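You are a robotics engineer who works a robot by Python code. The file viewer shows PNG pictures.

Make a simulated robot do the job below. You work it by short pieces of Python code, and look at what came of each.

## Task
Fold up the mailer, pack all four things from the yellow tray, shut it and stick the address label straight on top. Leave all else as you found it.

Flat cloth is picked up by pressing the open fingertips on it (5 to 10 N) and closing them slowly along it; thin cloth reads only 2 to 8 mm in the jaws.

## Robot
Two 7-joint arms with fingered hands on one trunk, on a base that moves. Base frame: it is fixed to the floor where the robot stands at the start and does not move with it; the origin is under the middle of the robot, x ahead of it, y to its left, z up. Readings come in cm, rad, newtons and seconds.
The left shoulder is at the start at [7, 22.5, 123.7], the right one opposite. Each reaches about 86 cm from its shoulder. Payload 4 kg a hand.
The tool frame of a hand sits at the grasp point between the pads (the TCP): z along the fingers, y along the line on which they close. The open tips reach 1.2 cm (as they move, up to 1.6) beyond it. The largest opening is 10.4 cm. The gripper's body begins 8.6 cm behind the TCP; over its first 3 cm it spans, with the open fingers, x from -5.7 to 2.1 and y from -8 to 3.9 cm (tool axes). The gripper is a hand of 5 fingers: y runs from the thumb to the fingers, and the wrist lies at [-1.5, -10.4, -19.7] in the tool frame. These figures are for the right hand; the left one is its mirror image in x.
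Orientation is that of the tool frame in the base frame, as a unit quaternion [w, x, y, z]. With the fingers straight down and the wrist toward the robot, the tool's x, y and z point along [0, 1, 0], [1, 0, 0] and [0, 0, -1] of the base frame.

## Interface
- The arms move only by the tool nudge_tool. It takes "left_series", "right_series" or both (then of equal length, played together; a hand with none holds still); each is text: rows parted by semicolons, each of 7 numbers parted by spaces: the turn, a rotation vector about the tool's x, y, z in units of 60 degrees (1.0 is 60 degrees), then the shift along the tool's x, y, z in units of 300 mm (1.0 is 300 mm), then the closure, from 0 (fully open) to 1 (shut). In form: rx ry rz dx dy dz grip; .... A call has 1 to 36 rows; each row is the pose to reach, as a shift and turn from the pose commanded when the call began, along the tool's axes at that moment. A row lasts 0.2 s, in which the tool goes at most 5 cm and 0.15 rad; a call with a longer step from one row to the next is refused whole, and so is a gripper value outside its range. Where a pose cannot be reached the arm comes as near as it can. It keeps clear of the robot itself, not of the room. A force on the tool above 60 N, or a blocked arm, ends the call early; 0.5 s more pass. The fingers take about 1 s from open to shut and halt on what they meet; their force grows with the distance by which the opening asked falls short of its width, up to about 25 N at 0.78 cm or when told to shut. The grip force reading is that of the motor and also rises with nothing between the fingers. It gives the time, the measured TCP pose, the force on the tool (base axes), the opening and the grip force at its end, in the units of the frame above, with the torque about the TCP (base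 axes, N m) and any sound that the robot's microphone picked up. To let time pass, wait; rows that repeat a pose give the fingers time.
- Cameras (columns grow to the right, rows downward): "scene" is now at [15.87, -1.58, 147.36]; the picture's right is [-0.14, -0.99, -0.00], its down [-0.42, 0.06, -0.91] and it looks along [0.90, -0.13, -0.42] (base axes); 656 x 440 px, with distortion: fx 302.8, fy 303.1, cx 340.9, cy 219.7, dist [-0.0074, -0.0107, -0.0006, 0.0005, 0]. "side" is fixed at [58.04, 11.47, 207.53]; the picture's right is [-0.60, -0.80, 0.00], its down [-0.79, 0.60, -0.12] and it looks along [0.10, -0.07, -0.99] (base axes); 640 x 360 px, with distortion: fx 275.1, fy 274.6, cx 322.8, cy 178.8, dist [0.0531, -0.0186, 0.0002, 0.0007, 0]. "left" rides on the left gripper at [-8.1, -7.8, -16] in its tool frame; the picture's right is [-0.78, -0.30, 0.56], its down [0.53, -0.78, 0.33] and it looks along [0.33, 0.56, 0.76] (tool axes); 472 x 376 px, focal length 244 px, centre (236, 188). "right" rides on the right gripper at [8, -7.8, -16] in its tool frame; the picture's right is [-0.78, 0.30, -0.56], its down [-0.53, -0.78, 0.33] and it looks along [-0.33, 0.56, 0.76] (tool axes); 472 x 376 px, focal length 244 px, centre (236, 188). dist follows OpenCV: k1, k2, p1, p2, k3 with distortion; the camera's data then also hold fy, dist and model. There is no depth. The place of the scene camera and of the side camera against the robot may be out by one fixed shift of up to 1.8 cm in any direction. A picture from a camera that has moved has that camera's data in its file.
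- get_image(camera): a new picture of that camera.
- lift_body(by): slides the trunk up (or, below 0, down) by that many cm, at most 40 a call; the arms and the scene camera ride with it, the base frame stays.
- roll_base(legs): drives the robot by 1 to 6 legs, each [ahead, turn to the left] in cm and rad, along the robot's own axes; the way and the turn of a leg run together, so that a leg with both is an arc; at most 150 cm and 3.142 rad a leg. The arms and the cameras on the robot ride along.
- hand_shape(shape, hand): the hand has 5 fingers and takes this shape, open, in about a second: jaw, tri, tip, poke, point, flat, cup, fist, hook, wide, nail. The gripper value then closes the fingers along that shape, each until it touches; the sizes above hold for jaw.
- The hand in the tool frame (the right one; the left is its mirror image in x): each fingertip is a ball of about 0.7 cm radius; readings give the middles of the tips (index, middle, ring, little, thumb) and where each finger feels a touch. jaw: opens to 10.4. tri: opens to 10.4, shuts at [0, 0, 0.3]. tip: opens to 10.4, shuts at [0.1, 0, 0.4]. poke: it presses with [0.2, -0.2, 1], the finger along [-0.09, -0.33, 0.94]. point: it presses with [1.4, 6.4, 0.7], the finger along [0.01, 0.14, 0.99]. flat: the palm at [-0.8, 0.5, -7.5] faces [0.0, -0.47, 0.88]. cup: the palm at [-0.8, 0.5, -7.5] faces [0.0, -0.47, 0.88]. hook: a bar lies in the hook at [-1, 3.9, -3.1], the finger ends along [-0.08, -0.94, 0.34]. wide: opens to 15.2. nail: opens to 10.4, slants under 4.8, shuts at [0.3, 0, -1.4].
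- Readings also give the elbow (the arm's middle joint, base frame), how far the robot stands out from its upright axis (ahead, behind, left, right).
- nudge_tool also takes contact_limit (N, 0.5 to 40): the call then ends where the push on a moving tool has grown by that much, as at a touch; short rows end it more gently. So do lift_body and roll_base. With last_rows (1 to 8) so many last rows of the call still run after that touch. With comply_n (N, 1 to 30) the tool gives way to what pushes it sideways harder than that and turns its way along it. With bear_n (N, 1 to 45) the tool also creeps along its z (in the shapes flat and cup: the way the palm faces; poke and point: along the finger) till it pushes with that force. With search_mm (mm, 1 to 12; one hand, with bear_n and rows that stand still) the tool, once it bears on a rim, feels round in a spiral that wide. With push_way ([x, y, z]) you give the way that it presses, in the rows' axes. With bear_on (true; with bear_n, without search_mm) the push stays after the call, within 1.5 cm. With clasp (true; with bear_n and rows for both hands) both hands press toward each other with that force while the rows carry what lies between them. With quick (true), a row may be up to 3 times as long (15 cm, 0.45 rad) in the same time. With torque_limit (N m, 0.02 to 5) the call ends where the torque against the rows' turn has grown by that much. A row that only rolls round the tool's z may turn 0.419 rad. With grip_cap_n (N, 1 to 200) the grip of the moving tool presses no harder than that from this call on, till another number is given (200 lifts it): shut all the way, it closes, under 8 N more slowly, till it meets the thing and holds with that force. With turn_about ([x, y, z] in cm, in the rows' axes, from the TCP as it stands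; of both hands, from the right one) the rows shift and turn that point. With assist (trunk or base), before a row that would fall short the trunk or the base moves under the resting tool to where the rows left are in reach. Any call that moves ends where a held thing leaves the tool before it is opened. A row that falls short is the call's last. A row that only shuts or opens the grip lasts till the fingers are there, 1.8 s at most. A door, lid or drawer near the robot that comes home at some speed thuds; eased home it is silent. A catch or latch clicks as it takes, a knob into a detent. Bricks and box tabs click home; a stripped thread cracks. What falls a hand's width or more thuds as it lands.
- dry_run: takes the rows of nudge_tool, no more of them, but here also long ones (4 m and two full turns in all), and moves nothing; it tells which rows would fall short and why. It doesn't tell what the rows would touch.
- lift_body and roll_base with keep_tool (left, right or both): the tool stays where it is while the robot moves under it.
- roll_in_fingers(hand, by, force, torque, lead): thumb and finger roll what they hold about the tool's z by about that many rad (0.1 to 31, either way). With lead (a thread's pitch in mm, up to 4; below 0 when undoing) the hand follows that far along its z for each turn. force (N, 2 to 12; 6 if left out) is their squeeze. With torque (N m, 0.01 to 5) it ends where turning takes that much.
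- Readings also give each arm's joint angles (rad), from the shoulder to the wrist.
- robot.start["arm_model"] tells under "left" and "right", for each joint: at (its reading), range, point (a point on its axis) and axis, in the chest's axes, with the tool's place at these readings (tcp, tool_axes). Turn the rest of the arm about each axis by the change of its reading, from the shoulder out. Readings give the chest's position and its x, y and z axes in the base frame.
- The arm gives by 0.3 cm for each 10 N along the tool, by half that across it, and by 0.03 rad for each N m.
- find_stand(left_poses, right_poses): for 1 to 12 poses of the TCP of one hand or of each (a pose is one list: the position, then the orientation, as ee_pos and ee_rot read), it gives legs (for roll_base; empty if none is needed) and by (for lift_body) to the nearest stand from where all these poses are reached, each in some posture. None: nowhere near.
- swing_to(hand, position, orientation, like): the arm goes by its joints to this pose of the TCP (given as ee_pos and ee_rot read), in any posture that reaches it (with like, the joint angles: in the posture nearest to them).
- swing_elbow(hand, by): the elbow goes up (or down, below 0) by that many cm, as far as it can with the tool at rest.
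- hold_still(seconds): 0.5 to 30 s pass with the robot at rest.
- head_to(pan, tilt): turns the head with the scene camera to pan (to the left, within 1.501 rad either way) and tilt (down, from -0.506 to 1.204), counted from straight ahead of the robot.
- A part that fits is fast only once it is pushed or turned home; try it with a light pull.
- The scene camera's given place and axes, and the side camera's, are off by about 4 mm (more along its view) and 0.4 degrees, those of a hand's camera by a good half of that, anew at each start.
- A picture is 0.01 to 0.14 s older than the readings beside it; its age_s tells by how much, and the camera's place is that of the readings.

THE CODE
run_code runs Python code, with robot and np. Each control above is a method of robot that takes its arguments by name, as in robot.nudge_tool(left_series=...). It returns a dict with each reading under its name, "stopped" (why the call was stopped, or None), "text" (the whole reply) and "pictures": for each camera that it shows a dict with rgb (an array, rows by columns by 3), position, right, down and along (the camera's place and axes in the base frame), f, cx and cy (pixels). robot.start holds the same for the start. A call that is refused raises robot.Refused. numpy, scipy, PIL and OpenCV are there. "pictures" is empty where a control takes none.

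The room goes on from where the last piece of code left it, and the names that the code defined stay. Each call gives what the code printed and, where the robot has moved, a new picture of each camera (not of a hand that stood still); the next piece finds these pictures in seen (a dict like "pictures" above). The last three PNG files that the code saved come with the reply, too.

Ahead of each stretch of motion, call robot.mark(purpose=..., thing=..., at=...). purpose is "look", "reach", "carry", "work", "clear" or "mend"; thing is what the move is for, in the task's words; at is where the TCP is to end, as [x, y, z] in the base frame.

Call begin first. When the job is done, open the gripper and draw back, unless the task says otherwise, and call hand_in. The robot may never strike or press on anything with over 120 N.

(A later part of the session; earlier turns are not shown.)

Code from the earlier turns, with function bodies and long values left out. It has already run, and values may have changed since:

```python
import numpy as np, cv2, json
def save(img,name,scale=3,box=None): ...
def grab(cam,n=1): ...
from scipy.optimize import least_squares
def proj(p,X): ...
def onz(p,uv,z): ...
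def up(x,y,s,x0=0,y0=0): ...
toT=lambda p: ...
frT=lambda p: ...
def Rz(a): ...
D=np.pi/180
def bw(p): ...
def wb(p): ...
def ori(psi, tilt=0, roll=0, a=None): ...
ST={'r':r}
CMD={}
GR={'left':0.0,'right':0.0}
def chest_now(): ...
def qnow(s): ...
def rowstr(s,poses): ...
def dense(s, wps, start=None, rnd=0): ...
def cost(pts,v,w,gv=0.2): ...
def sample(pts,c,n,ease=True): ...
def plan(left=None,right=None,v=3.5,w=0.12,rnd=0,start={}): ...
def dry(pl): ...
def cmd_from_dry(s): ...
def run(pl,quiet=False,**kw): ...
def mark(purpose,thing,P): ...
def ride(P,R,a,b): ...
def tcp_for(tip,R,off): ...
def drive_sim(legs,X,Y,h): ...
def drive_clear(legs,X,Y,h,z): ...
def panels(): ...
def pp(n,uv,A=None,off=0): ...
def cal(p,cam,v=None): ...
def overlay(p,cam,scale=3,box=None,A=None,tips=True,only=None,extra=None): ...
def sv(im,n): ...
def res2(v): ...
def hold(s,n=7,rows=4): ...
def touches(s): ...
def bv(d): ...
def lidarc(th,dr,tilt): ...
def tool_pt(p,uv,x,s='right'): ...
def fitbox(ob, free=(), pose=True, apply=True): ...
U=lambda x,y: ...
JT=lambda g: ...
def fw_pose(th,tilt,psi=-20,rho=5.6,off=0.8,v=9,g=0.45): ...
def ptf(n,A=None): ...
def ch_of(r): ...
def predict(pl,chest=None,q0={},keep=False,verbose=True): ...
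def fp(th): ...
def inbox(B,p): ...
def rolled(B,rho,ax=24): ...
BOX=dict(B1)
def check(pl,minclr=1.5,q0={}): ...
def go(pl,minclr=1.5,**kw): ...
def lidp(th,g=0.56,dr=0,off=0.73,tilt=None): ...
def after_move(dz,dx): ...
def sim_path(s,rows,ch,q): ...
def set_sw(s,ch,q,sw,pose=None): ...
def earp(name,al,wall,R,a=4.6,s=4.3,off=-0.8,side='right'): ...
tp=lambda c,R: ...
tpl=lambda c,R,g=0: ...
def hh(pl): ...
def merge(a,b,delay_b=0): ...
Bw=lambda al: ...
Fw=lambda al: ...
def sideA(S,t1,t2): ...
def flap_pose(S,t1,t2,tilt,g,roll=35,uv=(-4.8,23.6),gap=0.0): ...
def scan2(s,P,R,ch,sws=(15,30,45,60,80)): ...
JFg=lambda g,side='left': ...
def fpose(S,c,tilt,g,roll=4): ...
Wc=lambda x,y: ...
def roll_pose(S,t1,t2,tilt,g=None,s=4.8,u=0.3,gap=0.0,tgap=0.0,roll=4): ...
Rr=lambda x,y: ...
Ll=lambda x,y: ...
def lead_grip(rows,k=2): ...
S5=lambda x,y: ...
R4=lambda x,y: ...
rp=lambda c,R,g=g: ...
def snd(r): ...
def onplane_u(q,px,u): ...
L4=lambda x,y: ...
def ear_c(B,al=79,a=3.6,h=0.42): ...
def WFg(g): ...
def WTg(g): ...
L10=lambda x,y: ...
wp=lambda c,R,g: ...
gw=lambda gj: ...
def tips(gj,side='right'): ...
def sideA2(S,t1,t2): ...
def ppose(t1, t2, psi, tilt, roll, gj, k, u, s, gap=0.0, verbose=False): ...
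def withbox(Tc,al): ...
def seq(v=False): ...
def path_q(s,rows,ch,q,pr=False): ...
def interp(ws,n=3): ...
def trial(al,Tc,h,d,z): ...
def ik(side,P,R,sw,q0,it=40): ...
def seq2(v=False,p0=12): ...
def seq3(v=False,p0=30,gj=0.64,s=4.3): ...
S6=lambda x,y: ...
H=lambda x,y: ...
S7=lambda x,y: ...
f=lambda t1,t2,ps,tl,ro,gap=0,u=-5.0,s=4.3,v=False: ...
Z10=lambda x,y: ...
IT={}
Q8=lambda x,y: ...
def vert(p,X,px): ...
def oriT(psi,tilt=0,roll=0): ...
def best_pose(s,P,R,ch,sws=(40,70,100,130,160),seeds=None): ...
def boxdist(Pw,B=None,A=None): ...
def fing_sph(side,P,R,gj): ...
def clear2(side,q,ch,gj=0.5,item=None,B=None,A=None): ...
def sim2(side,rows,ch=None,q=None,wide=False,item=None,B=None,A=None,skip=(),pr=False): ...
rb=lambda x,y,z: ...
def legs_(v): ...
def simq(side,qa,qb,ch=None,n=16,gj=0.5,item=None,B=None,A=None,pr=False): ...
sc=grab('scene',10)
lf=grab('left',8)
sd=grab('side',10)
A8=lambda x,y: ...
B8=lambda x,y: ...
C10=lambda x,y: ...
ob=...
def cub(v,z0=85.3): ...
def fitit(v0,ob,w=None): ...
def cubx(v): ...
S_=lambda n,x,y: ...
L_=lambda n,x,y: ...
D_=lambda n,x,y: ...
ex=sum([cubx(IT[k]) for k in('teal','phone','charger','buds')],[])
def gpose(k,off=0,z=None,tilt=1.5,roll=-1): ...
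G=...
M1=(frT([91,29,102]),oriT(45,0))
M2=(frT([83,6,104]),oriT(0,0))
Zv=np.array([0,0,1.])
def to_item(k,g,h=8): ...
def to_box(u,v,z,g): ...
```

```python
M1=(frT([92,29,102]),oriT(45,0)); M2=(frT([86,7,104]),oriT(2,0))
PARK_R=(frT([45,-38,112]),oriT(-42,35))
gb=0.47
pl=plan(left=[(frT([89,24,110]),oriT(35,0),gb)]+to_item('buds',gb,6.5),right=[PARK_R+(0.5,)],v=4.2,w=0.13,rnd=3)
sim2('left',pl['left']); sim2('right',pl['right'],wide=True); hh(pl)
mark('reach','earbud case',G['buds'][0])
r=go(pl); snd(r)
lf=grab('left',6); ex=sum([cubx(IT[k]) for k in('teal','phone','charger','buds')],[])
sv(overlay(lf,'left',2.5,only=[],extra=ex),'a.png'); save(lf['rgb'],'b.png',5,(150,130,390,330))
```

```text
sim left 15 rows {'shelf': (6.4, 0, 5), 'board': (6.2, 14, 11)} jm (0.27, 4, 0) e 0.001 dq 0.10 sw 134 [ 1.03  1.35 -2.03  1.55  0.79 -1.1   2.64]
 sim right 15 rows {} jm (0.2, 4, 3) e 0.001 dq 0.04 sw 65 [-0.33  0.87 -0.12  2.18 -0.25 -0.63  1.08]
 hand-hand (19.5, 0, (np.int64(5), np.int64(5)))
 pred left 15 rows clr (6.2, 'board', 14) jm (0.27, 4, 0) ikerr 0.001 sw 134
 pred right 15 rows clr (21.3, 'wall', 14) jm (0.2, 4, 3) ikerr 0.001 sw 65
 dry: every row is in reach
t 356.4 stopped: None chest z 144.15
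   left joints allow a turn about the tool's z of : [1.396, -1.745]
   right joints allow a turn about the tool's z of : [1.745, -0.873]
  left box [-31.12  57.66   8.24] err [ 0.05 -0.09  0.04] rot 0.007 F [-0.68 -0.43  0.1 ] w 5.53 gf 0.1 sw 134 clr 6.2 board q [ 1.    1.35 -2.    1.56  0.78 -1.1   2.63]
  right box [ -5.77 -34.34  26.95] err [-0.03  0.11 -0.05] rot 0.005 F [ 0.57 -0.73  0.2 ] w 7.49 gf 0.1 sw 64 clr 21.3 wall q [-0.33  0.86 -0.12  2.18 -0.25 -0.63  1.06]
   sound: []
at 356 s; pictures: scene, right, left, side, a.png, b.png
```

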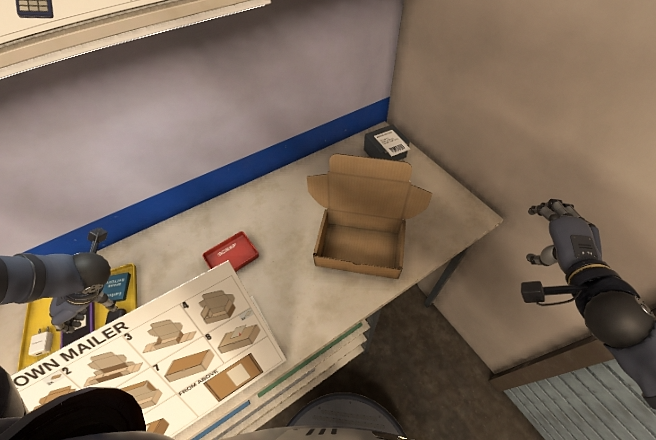

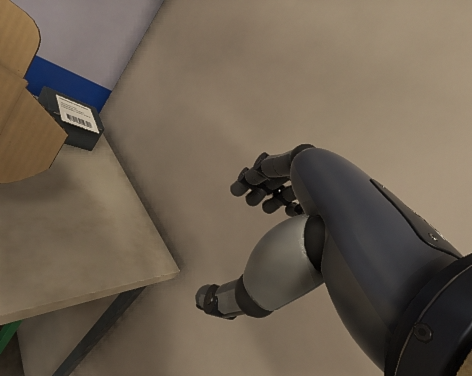

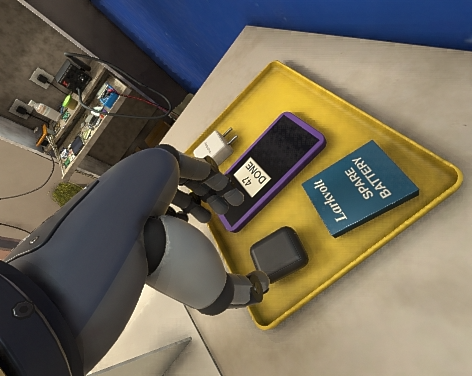

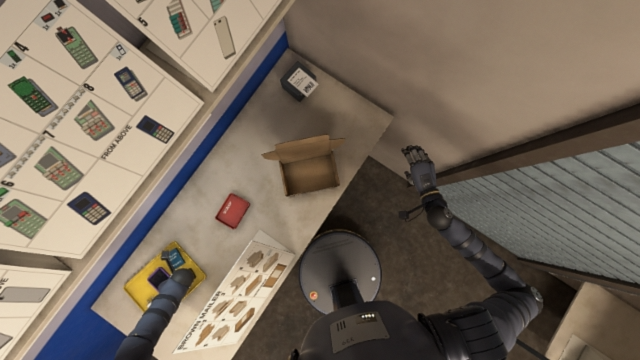

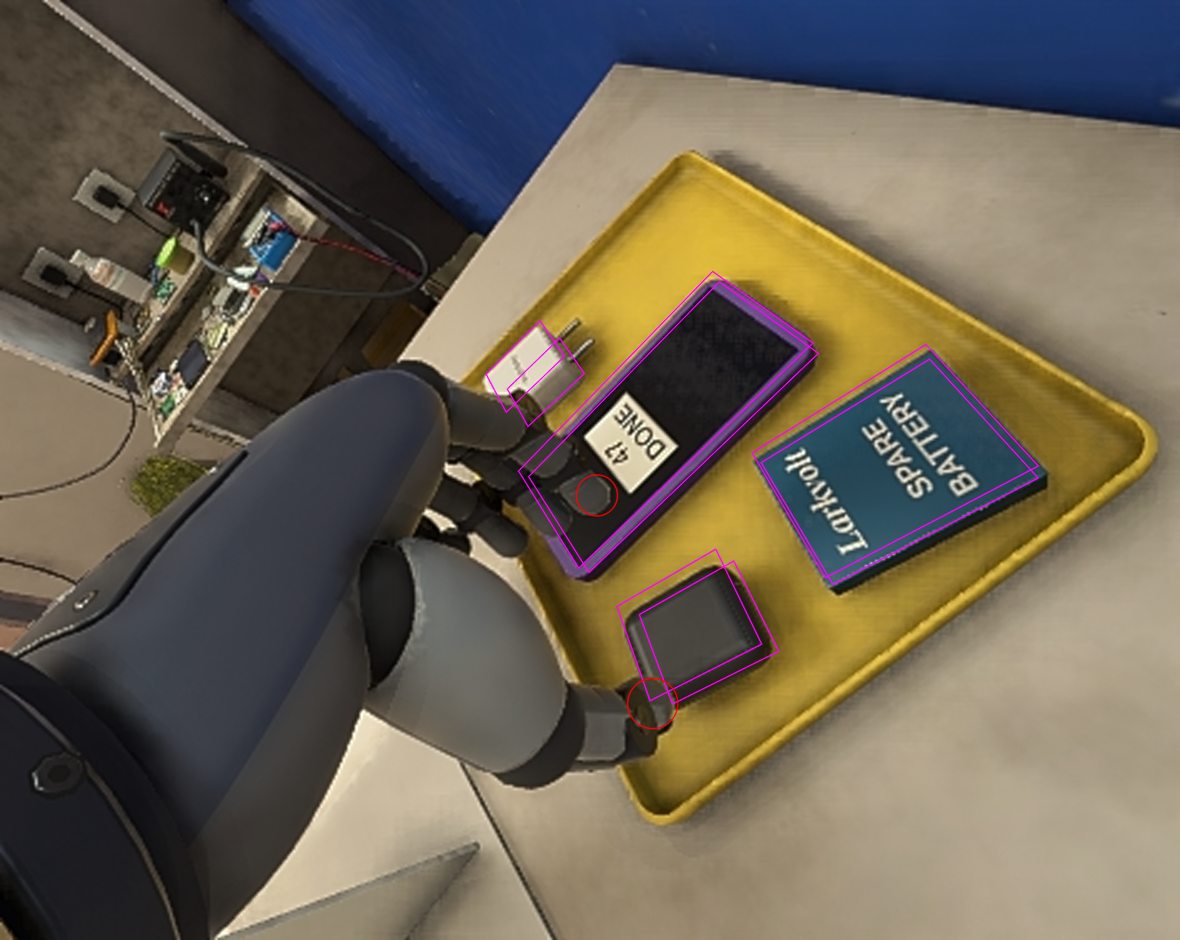

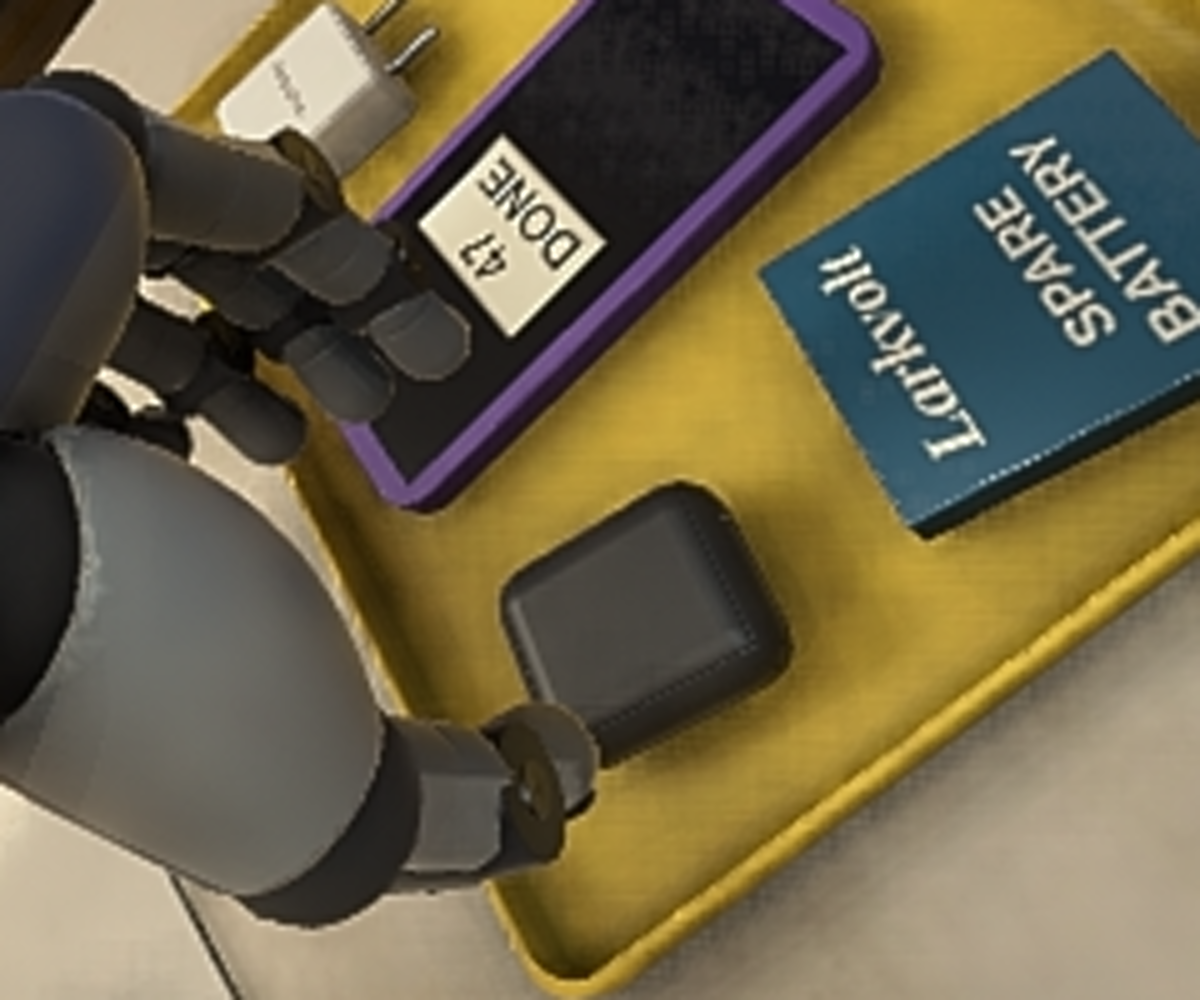

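```python
print(ST['r']['left_fingertips'])
N_=lambda n,x,y:(lf,'left',n,H(x,y)); w=[1,1,0.3,4,4,4]
IT['teal']=fitit(IT['teal'],[N_('FL',930,350),N_('FR',1046,473),N_('NR',832,586),N_('NL',755,459),N_('bFR',1047,487),N_('bNR',838,594)],w)
IT['phone']=fitit(IT['phone'],[N_('FL',717,273),N_('FR',819,346),N_('NR',579,581)],w)
IT['charger']=fitit(IT['charger'],[N_('FL',541,323),N_('FR',561,349),N_('NL',483,381),N_('bFR',584,378)],w)
IT['buds']=np.array([90.9,45.65,-23,4.8,4.0,1.8])
lfc=cal(lf,'left'); RIM=toT(onz(lfc,[H(1120,478),H(900,620),H(690,808),H(1115,430),H(720,178)],86.4)); print(np.round(RIM,1))
ex=sum([cubx(IT[k]) for k in('teal','phone','charger','buds')],[])
sv(overlay(lf,'left',4,(180,90,472,340),only=[],extra=ex),'a.png')
```

```text
[[-0.59, 3.4, 0.43], [1.11, 3.5, 0.48], [2.81, 3.48, 0.02], [4.36, 3.66, -1.26], [0.01, -3.54, 0.28]]
[100.13  44.   -22.75   7.52   6.02   1.16] res [[0.1, -0.1], [0.2, 0.3], [-0.4, 0.3], [0.1, 0.0], [-0.4, -0.4], [0.4, -0.2]]
[96.62 54.02 -9.25 14.64  7.27  0.97] res [[-0.3, 0.5], [0.3, 0.1], [0.1, -0.5]]
[ 94.83  62.82 -13.39   4.65   3.43   2.08] res [[-0.8, 0.2], [0.6, 3.1], [-0.0, -0.6], [0.1, -1.1]]
[[103.3  38.2  86.4]
 [ 96.   40.3  86.4]
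 [ 86.2  41.6  86.4]
 [104.6  39.1  86.4]
 [109.2  60.3  86.4]]
at 356 s; pictures: a.png
```

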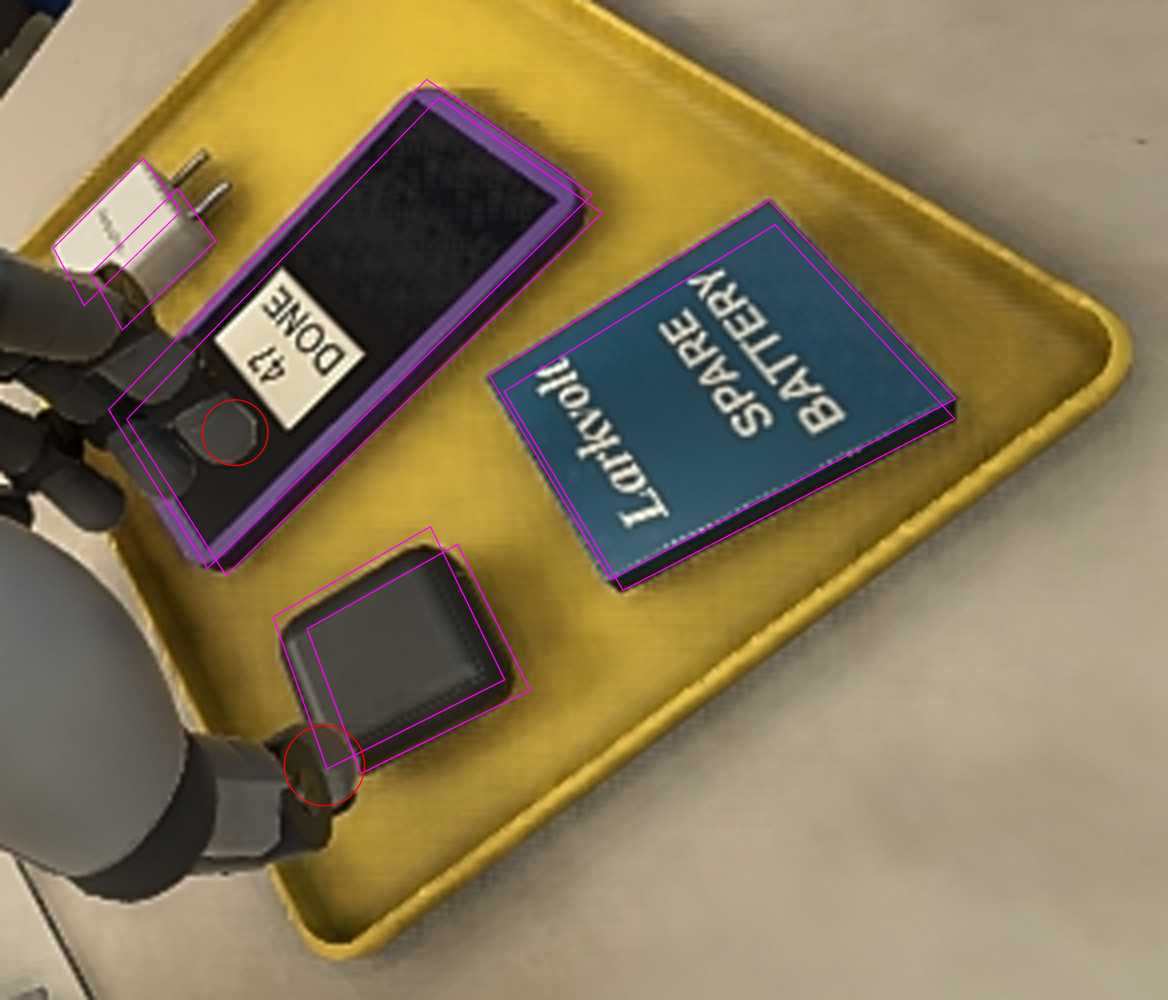

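```python
G['buds']=gpose('buds',-0.25,86.65)
P,R=G['buds']
pl=plan(left=[(P+Zv*2.2,R,gb)],v=1.6); sim2('left',pl['left'])
pl['left']+=plan(left=[(P,R,gb)],start={'left':pl['left'][-1]},v=0.6)['left']
mark('reach','earbud case',P)
r=go(pl,contact_limit=8); print(touches('left'))
if not r['stopped']:
    r=run({'left':[(P,R,1.0)]},grip_cap_n=12); print(r.get('left_touch'),r['left_fingertips']); snd(r)
lf=grab('left',3); save(lf['rgb'],'b.png',5,(150,130,390,330))
```

```text
sim left 3 rows {'shelf': (11.9, 2, 5), 'board': (4.6, 2, 10)} jm (0.29, 7, 2) e 0.001 dq 0.05 sw 140 [ 0.92  1.24 -2.03  1.43  0.78 -1.02  2.71]
 pred left 9 rows clr (4.0, 'board', 8) jm (0.27, 7, 7) ikerr 0.001 sw 142
 dry: every row is in reach
t 359.6 stopped: None chest z 144.18
   left joints allow a turn about the tool's z of : [1.396, -1.571]
  left box [-31.33  57.26   1.63] err [ 0.24 -0.11 -0.02] rot 0.006 F [-0.26  0.32  0.9 ] w 5.53 gf 0.0 sw 143 clr 4.0 board q [ 0.89  1.18 -2.05  1.35  0.8  -0.97  2.74]
  right box [ -5.76 -34.34  26.95] err [-0.03  0.12 -0.05] rot 0.005 F [ 0.35 -0.28 -0.4 ] w 7.49 gf 0.1 sw 64 clr 21.3 wall q [-0.33  0.86 -0.12  2.18 -0.25 -0.63  1.06]
None
t 360.9 stopped: None chest z 144.18
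   left_mean force : [0.07, -0.1, -0.14]
   left_touch : [[-0.59, 2.05, 0.36], [1.13, 2.02, 0.4], [2.28, 1.83, 0.11], None, [0.0, -2.18, 0.3]]
   right_mean force : [0.1, -0.08, -0.09]
   left joints allow a turn about the tool's z of : [1.396, -1.571]
  left box [-31.34  57.25   1.65] err [ 0.23 -0.12  0.  ] rot 0.008 F [ 0.88 -0.69  1.  ] w 3.74 gf 10.4 sw 142 clr 4.1 board q [ 0.89  1.18 -2.05  1.35  0.8  -0.97  2.73]
  right box [ -5.76 -34.35  26.95] err [-0.02  0.11 -0.05] rot 0.005 F [ 0.18  0.09 -0.6 ] w 7.49 gf 0.1 sw 64 clr 21.3 wall q [-0.33  0.86 -0.12  2.18 -0.25 -0.63  1.06]
[[-0.59, 2.05, 0.36], [1.13, 2.02, 0.4], [2.28, 1.83, 0.11], None, [0.0, -2.18, 0.3]] [[-0.61, 2.53, 0.41], [1.08, 2.47, 0.38], [2.82, 2.18, 0.06], [4.38, 2.26, -1.19], [0.1, -2.67, 0.24]]
   sound: []
at 361 s; pictures: scene, left, side, b.png
```

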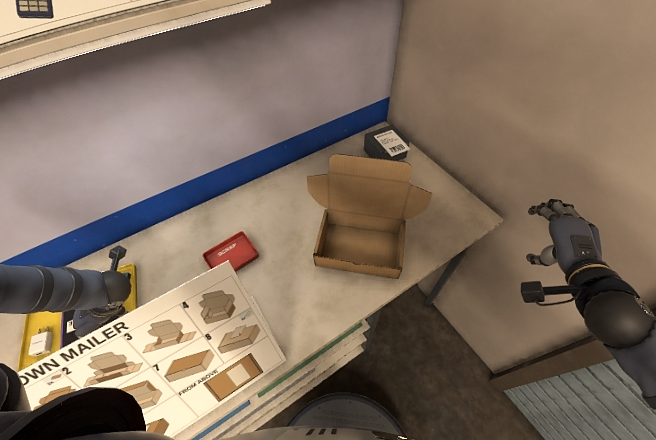

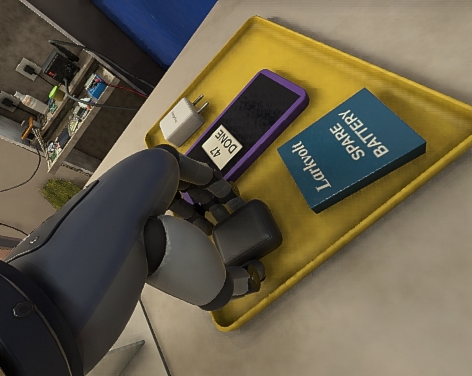

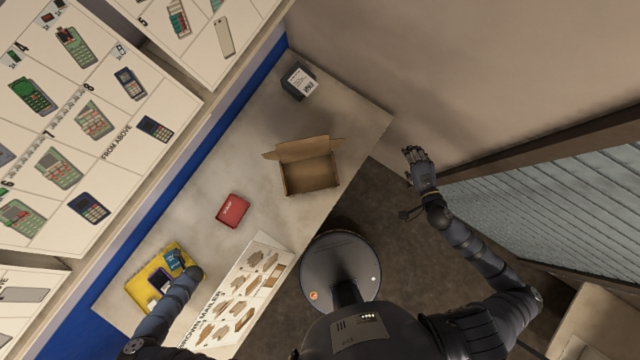

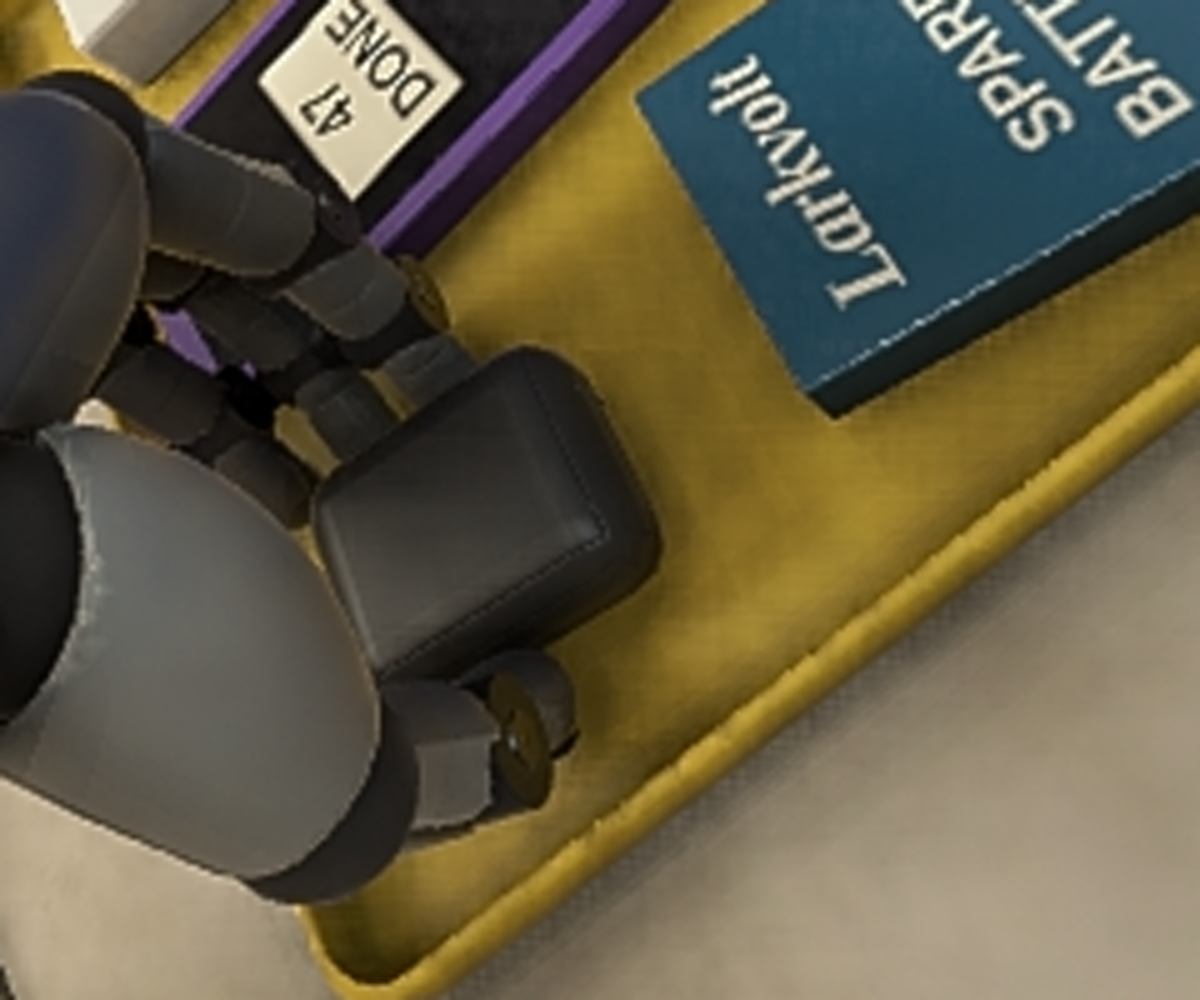

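```python
LF_TRAY=grab('left',6)
def carry_to(k,u,v,z=10.0):
    P,R=CMD['left']; Rb=ori(0,1.5,-1)
    return plan(left=[(P+Zv*7+frT([0.5,0,0]),R,1),(P+Zv*13+frT([1,-7,0]),None,1),M1+(1,),M2+(1,),(bw([u-1.5,v+1.5,z+6.5]),Rb,1),(bw([u,v,z]),Rb,1)],v=4.3,w=0.13,rnd=3)
pl=carry_to('buds',0.6,-7.1); sim2('left',pl['left']); hh(pl)
mark('carry','earbud case',bw([0.6,-7.1,1.6]))
r=go(pl); snd(r)
lf=grab('left',4); sc=grab('scene',3); sv(overlay(lf,'left',2.5),'a.png')
```

```text
sim left 23 rows {'shelf': (6.4, 13, 5), 'board': (4.7, 0, 10), 'red': (11.5, 8, 21), 'walls': (3.2, 22, 21), 'lid': (3.4, 22, 33)} jm (0.29, 7, 0) e 0.000 dq 0.15 sw 97 [ 1.16  0.05 -1.98  1.19  0.51 -0.95  1.69]
 hand-hand (14.1, 20, (np.int64(5), np.int64(5)))
 pred left 23 rows clr (4.7, 'board', 0) jm (0.29, 7, 0) ikerr 0.000 sw 97
 dry: every row is in reach
t 366.2 stopped: None chest z 144.2
   left_touch : [[-0.59, 2.04, 0.37], [1.09, 1.95, 0.39], [2.31, 1.87, -0.04], None, [0.05, -2.17, 0.29]]
   left joints allow a turn about the tool's z of : [0.873, -0.873]
  left box [ 0.62 -7.15 10.11] err [ 0.02 -0.05  0.11] rot 0.007 F [ 0.54  0.26 -0.4 ] w 3.51 gf 11.7 sw 97 clr 12.6 board q [ 1.16  0.06 -1.97  1.19  0.5  -0.95  1.69]
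  right box [ -5.78 -34.34  26.9 ] err [-0.04  0.12 -0.1 ] rot 0.005 F [-0.86 -0.74  0.2 ] w 7.49 gf 0.0 sw 64 clr 21.4 wall q [-0.33  0.86 -0.12  2.18 -0.25 -0.62  1.06]
   sound: []
at 366 s; pictures: scene, left, side, a.png
```

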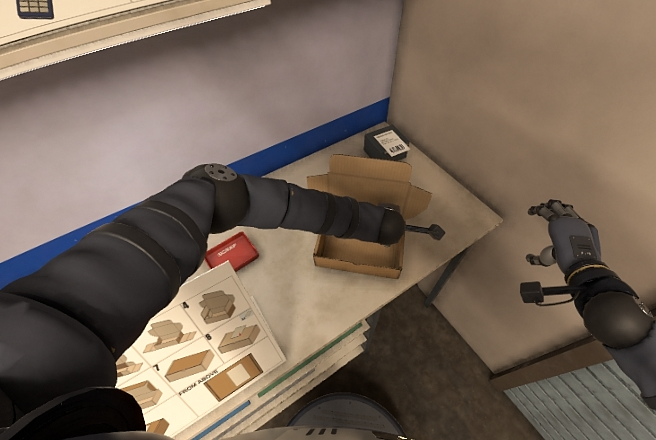

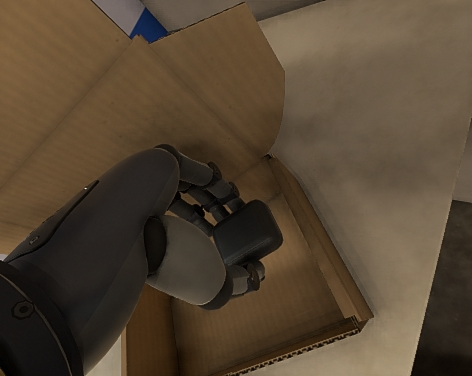

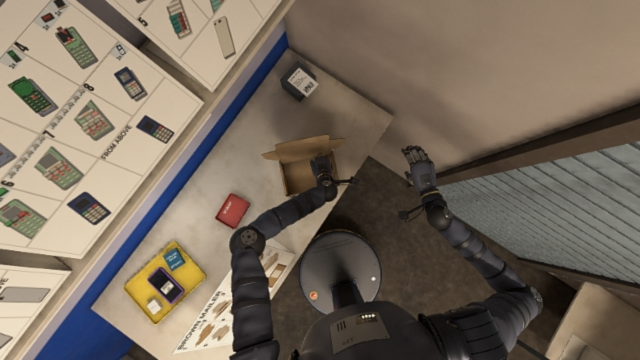

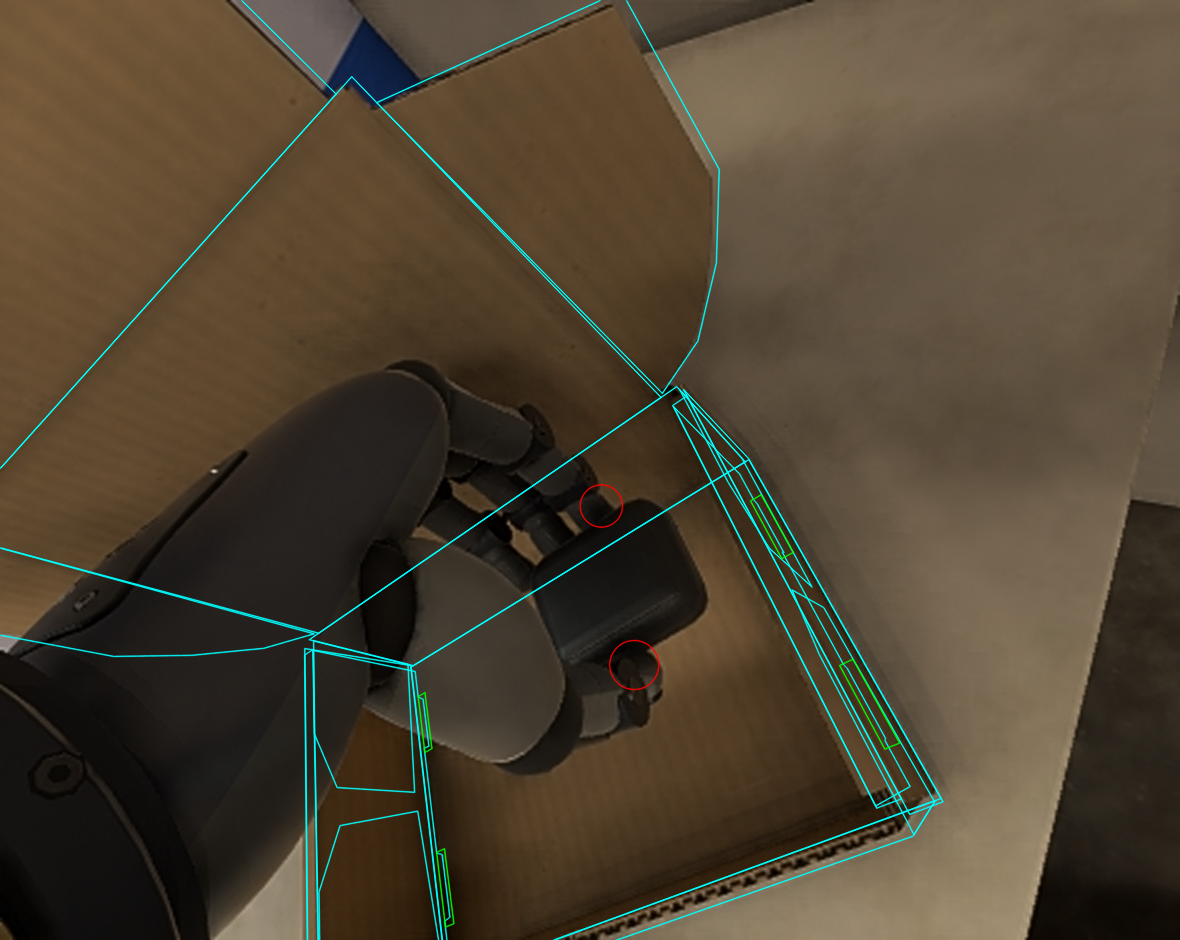

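```python
BSC=dict(BOX)
fitbox([(lf,'left','dR',(26,-16.45),H(612,7)),(lf,'left','dR',(20.7,-16.45),H(711,178)),(lf,'left','B',(14.25,-11.3),H(672,390)),(lf,'left','base',(-7.5,-11.6),H(932,792)),(lf,'left','F',(-14.2,-11.3),H(903,828)),(lf,'left','oL',(-7.5,18.45),H(307,935))][:5],free=())
BOX['a']=BSC['a']+np.clip(BOX['a']-BSC['a'],-0.5*D,0.5*D)
def set_down(u,v,z,thing,gopen):
    Rb=ori(0,1.5,-1); P=bw([u,v,z])
    pl=plan(left=[(P+Zv*1.3,Rb,1)],v=1.8); sim2('left',pl['left'])
    mark('carry',thing,P); r=go(pl)
    r=go(plan(left=[(P-Zv*0.35,Rb,1)],v=0.3),contact_limit=4); snd(r); return r
r=set_down(0.6,-7.25,1.6,'earbud case',0.5)
lf=grab('left',3); sv(overlay(lf,'left',2.5),'a.png')
```

```text
centre [75.    7.36] T [ 73.35 -17.26] ang T -43.94 shift [0.06 0.19] {} res [[-0.4, -1.9], [-0.5, -0.9], [-0.6, -0.2], [2.0, 2.0], [-0.7, 0.2]]
 sim left 6 rows {'board': (10.2, 5, 5), 'walls': (1.5, 4, 26), 'lid': (2.9, 5, 33)} jm (0.35, 2, 5) e 0.001 dq 0.07 sw 96 [ 1.01 -0.05 -2.01  0.89  0.44 -0.79  1.69]
 pred left 6 rows clr (10.2, 'board', 5) jm (0.35, 2, 5) ikerr 0.001 sw 96
 dry: every row is in reach
t 367.7 stopped: None chest z 144.25
   left_touch : [[-0.59, 1.97, 0.41], [1.0, 2.02, 0.45], [2.3, 1.82, 0.19], None, [0.02, -2.18, 0.35]]
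   left joints allow a turn about the tool's z of : [0.873, -0.524]
  left box [ 0.66 -7.37  2.96] err [ 0.06 -0.12  0.06] rot 0.004 F [-0.69 -0.65 -0.2 ] w 3.52 gf 12.0 sw 93 clr 9.8 board q [ 0.99 -0.04 -1.97  0.89  0.41 -0.8   1.68]
  right box [ -6.05 -34.6   26.94] err [-0.03  0.02 -0.06] rot 0.005 F [ 0.31  0.04 -0.6 ] w 7.49 gf 0.0 sw 64 clr 21.4 wall q [-0.33  0.85 -0.12  2.18 -0.25 -0.62  1.06]
 pred left 7 rows clr (9.7, 'board', 2) jm (0.33, 2, 6) ikerr 0.000 sw 93
 dry: every row is in reach
t 369.9 stopped: stopped in row 7 (left hand): the force on the tool changed by as much as was asked; the commanded pose now lies on the row's line, as far along as the tool got chest z 144.11
   left_touch : [[-0.56, 1.98, 0.33], [1.01, 1.93, 0.42], [2.33, 1.88, 0.13], None, [0.06, -2.25, 0.32]]
   left joints allow a turn about the tool's z of : [0.698, -0.349]
   stopped in row 7 (left hand) : the force on the tool changed by as much as was asked; the commanded pose now lies on the row's line, as far along as the tool got
  left box [ 0.61 -7.4   1.44] err [-0.04 -0.14 -0.11] rot 0.000 F [-0.27 -0.13  0.3 ] w 3.56 gf 11.8 sw 78 clr 7.8 board q [ 0.87 -0.04 -1.72  0.81  0.27 -0.79  1.52]
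  right box [ -6.08 -34.6   26.94] err [-0.05  0.02 -0.06] rot 0.005 F [-0.87 -0.96  0.3 ] w 7.49 gf 0.1 sw 64 clr 21.5 wall q [-0.33  0.86 -0.12  2.18 -0.25 -0.63  1.06]
   sound: []
at 370 s; pictures: scene, left, side, a.png
```

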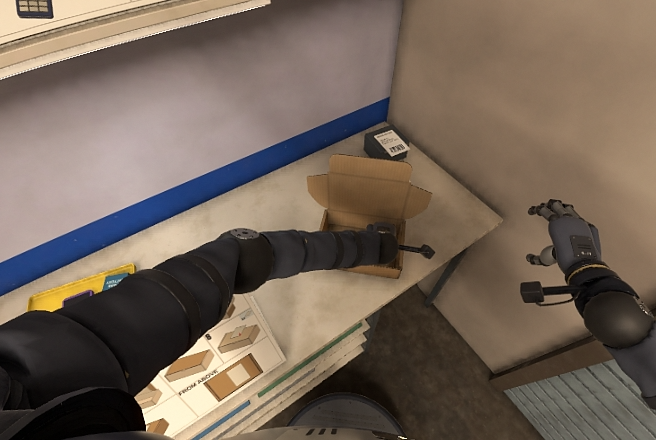

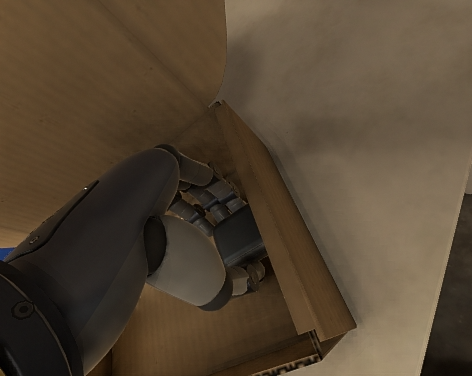

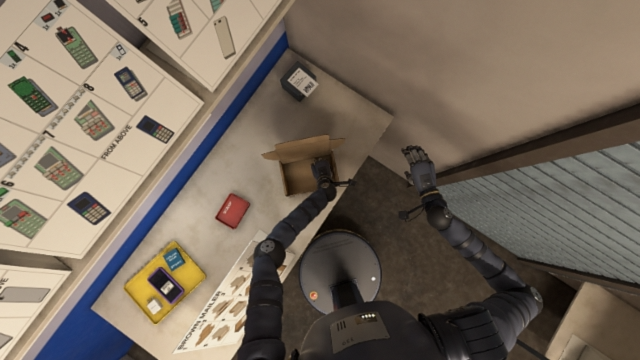

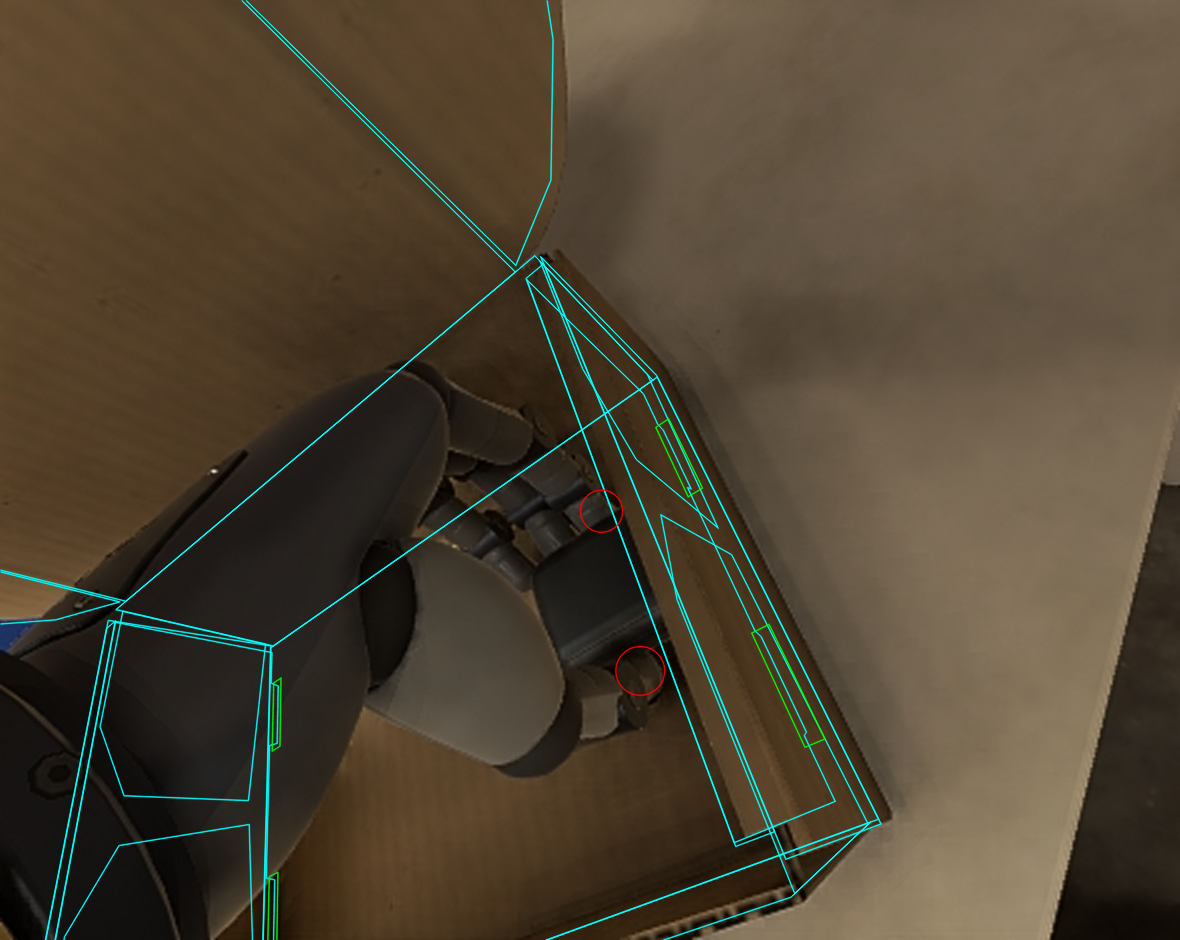

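```python
ex=sum([cubx(IT[k]) for k in('teal','phone','charger')],[])
sv(overlay(LF_TRAY,'left',4,(130,30,430,230),only=[],extra=ex,tips=False),'a.png')
def trip_to(k,g0,g1,h=6.5):
    P,R=CMD['left']; b=wb(P)
    return plan(left=[(P,R,g0),(P+Zv*8,R,g0),(bw([b[0]-1.5,b[1]+2.5,17]),None,g0),M2+(g1,),M1+(g1,)]+to_item(k,g1,h),v=4.3,w=0.13,rnd=3)
G['phone']=gpose('phone',0.5,86.45)
GR['left']=0.62
pl=trip_to('phone',0.48,0.2); q=sim2('left',pl['left']); sim2('left',plan(left=[G['phone']+(0.2,)],start={'left':pl['left'][-1]})['left'],q=q);
```

```text
sim left 26 rows {'back': (9.5, 25, 13), 'shelf': (10.3, 12, 5), 'board': (5.5, 13, 15), 'red': (11.5, 17, 25), 'walls': (1.3, 1, 30), 'lid': (1.7, 1, 30)} jm (0.36, 2, 0) e 0.000 dq 0.18 sw 129 [ 0.62  1.3  -1.49  1.13  1.   -1.06  2.36]
 sim left 2 rows {'back': (9.5, 1, 13), 'board': (6.8, 1, 8)} jm (0.65, 7, 0) e 0.000 dq 0.16 sw 132 [ 0.56  1.1  -1.51  0.83  1.03 -0.94  2.32]
at 370 s; pictures: a.png
```

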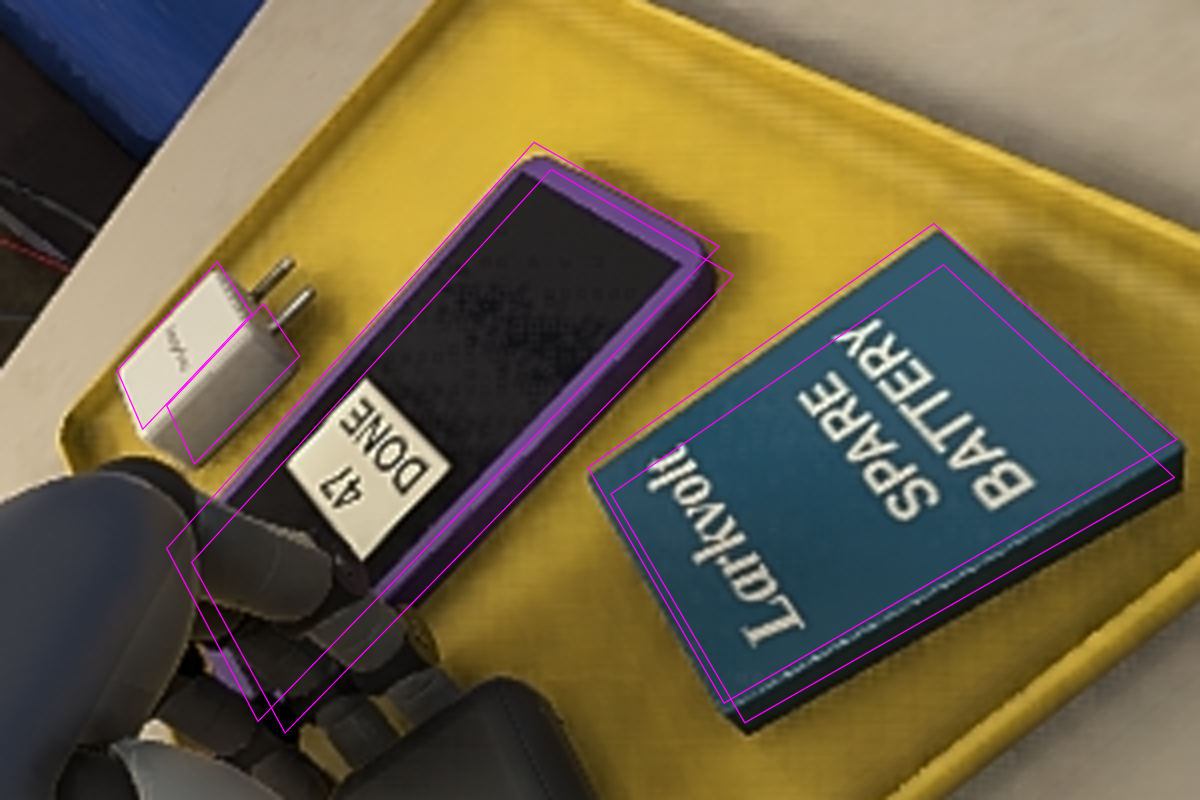

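```python
def go_next(k,g0,g1,thing,h=6.5):
    P,R=CMD['left']; GR['left']=g0
    pl=trip_to(k,g0,g1,h); pl['left']=[(P,R,g0)]+pl['left']
    mark('reach',thing,G[k][0]); r=go(pl); snd(r); return r
r=go_next('phone',0.48,0.17,'phone',5.0)
lf=grab('left',4); sc=grab('scene',4); ex=sum([cubx(IT[k]) for k in('teal','phone','charger')],[])
sv(overlay(lf,'left',2.5,only=[],extra=ex),'a.png'); sv(overlay(sc,'scene',8,(295,145,445,290),tips=False),'b.png')
```

```text
pred left 26 rows clr (5.6, 'board', 13) jm (0.36, 2, 0) ikerr 0.000 sw 130
 dry: every row is in reach
t 376.4 stopped: None chest z 144.14
   left joints allow a turn about the tool's z of : [1.222, -0.698]
  left box [-31.96  67.77   6.68] err [0.34 0.02 0.23] rot 0.010 F [ 0.13 -0.05  0.3 ] w 8.76 gf 0.0 sw 129 clr 9.3 back q [ 0.6   1.26 -1.48  1.07  0.99 -1.04  2.35]
  right box [ -6.06 -34.58  26.95] err [-0.04  0.03 -0.05] rot 0.005 F [-0.11 -0.71 -0.3 ] w 7.49 gf 0.1 sw 64 clr 21.4 wall q [-0.33  0.85 -0.12  2.18 -0.25 -0.62  1.06]
   sound: []
at 376 s; pictures: scene, left, side, a.png, b.png
```

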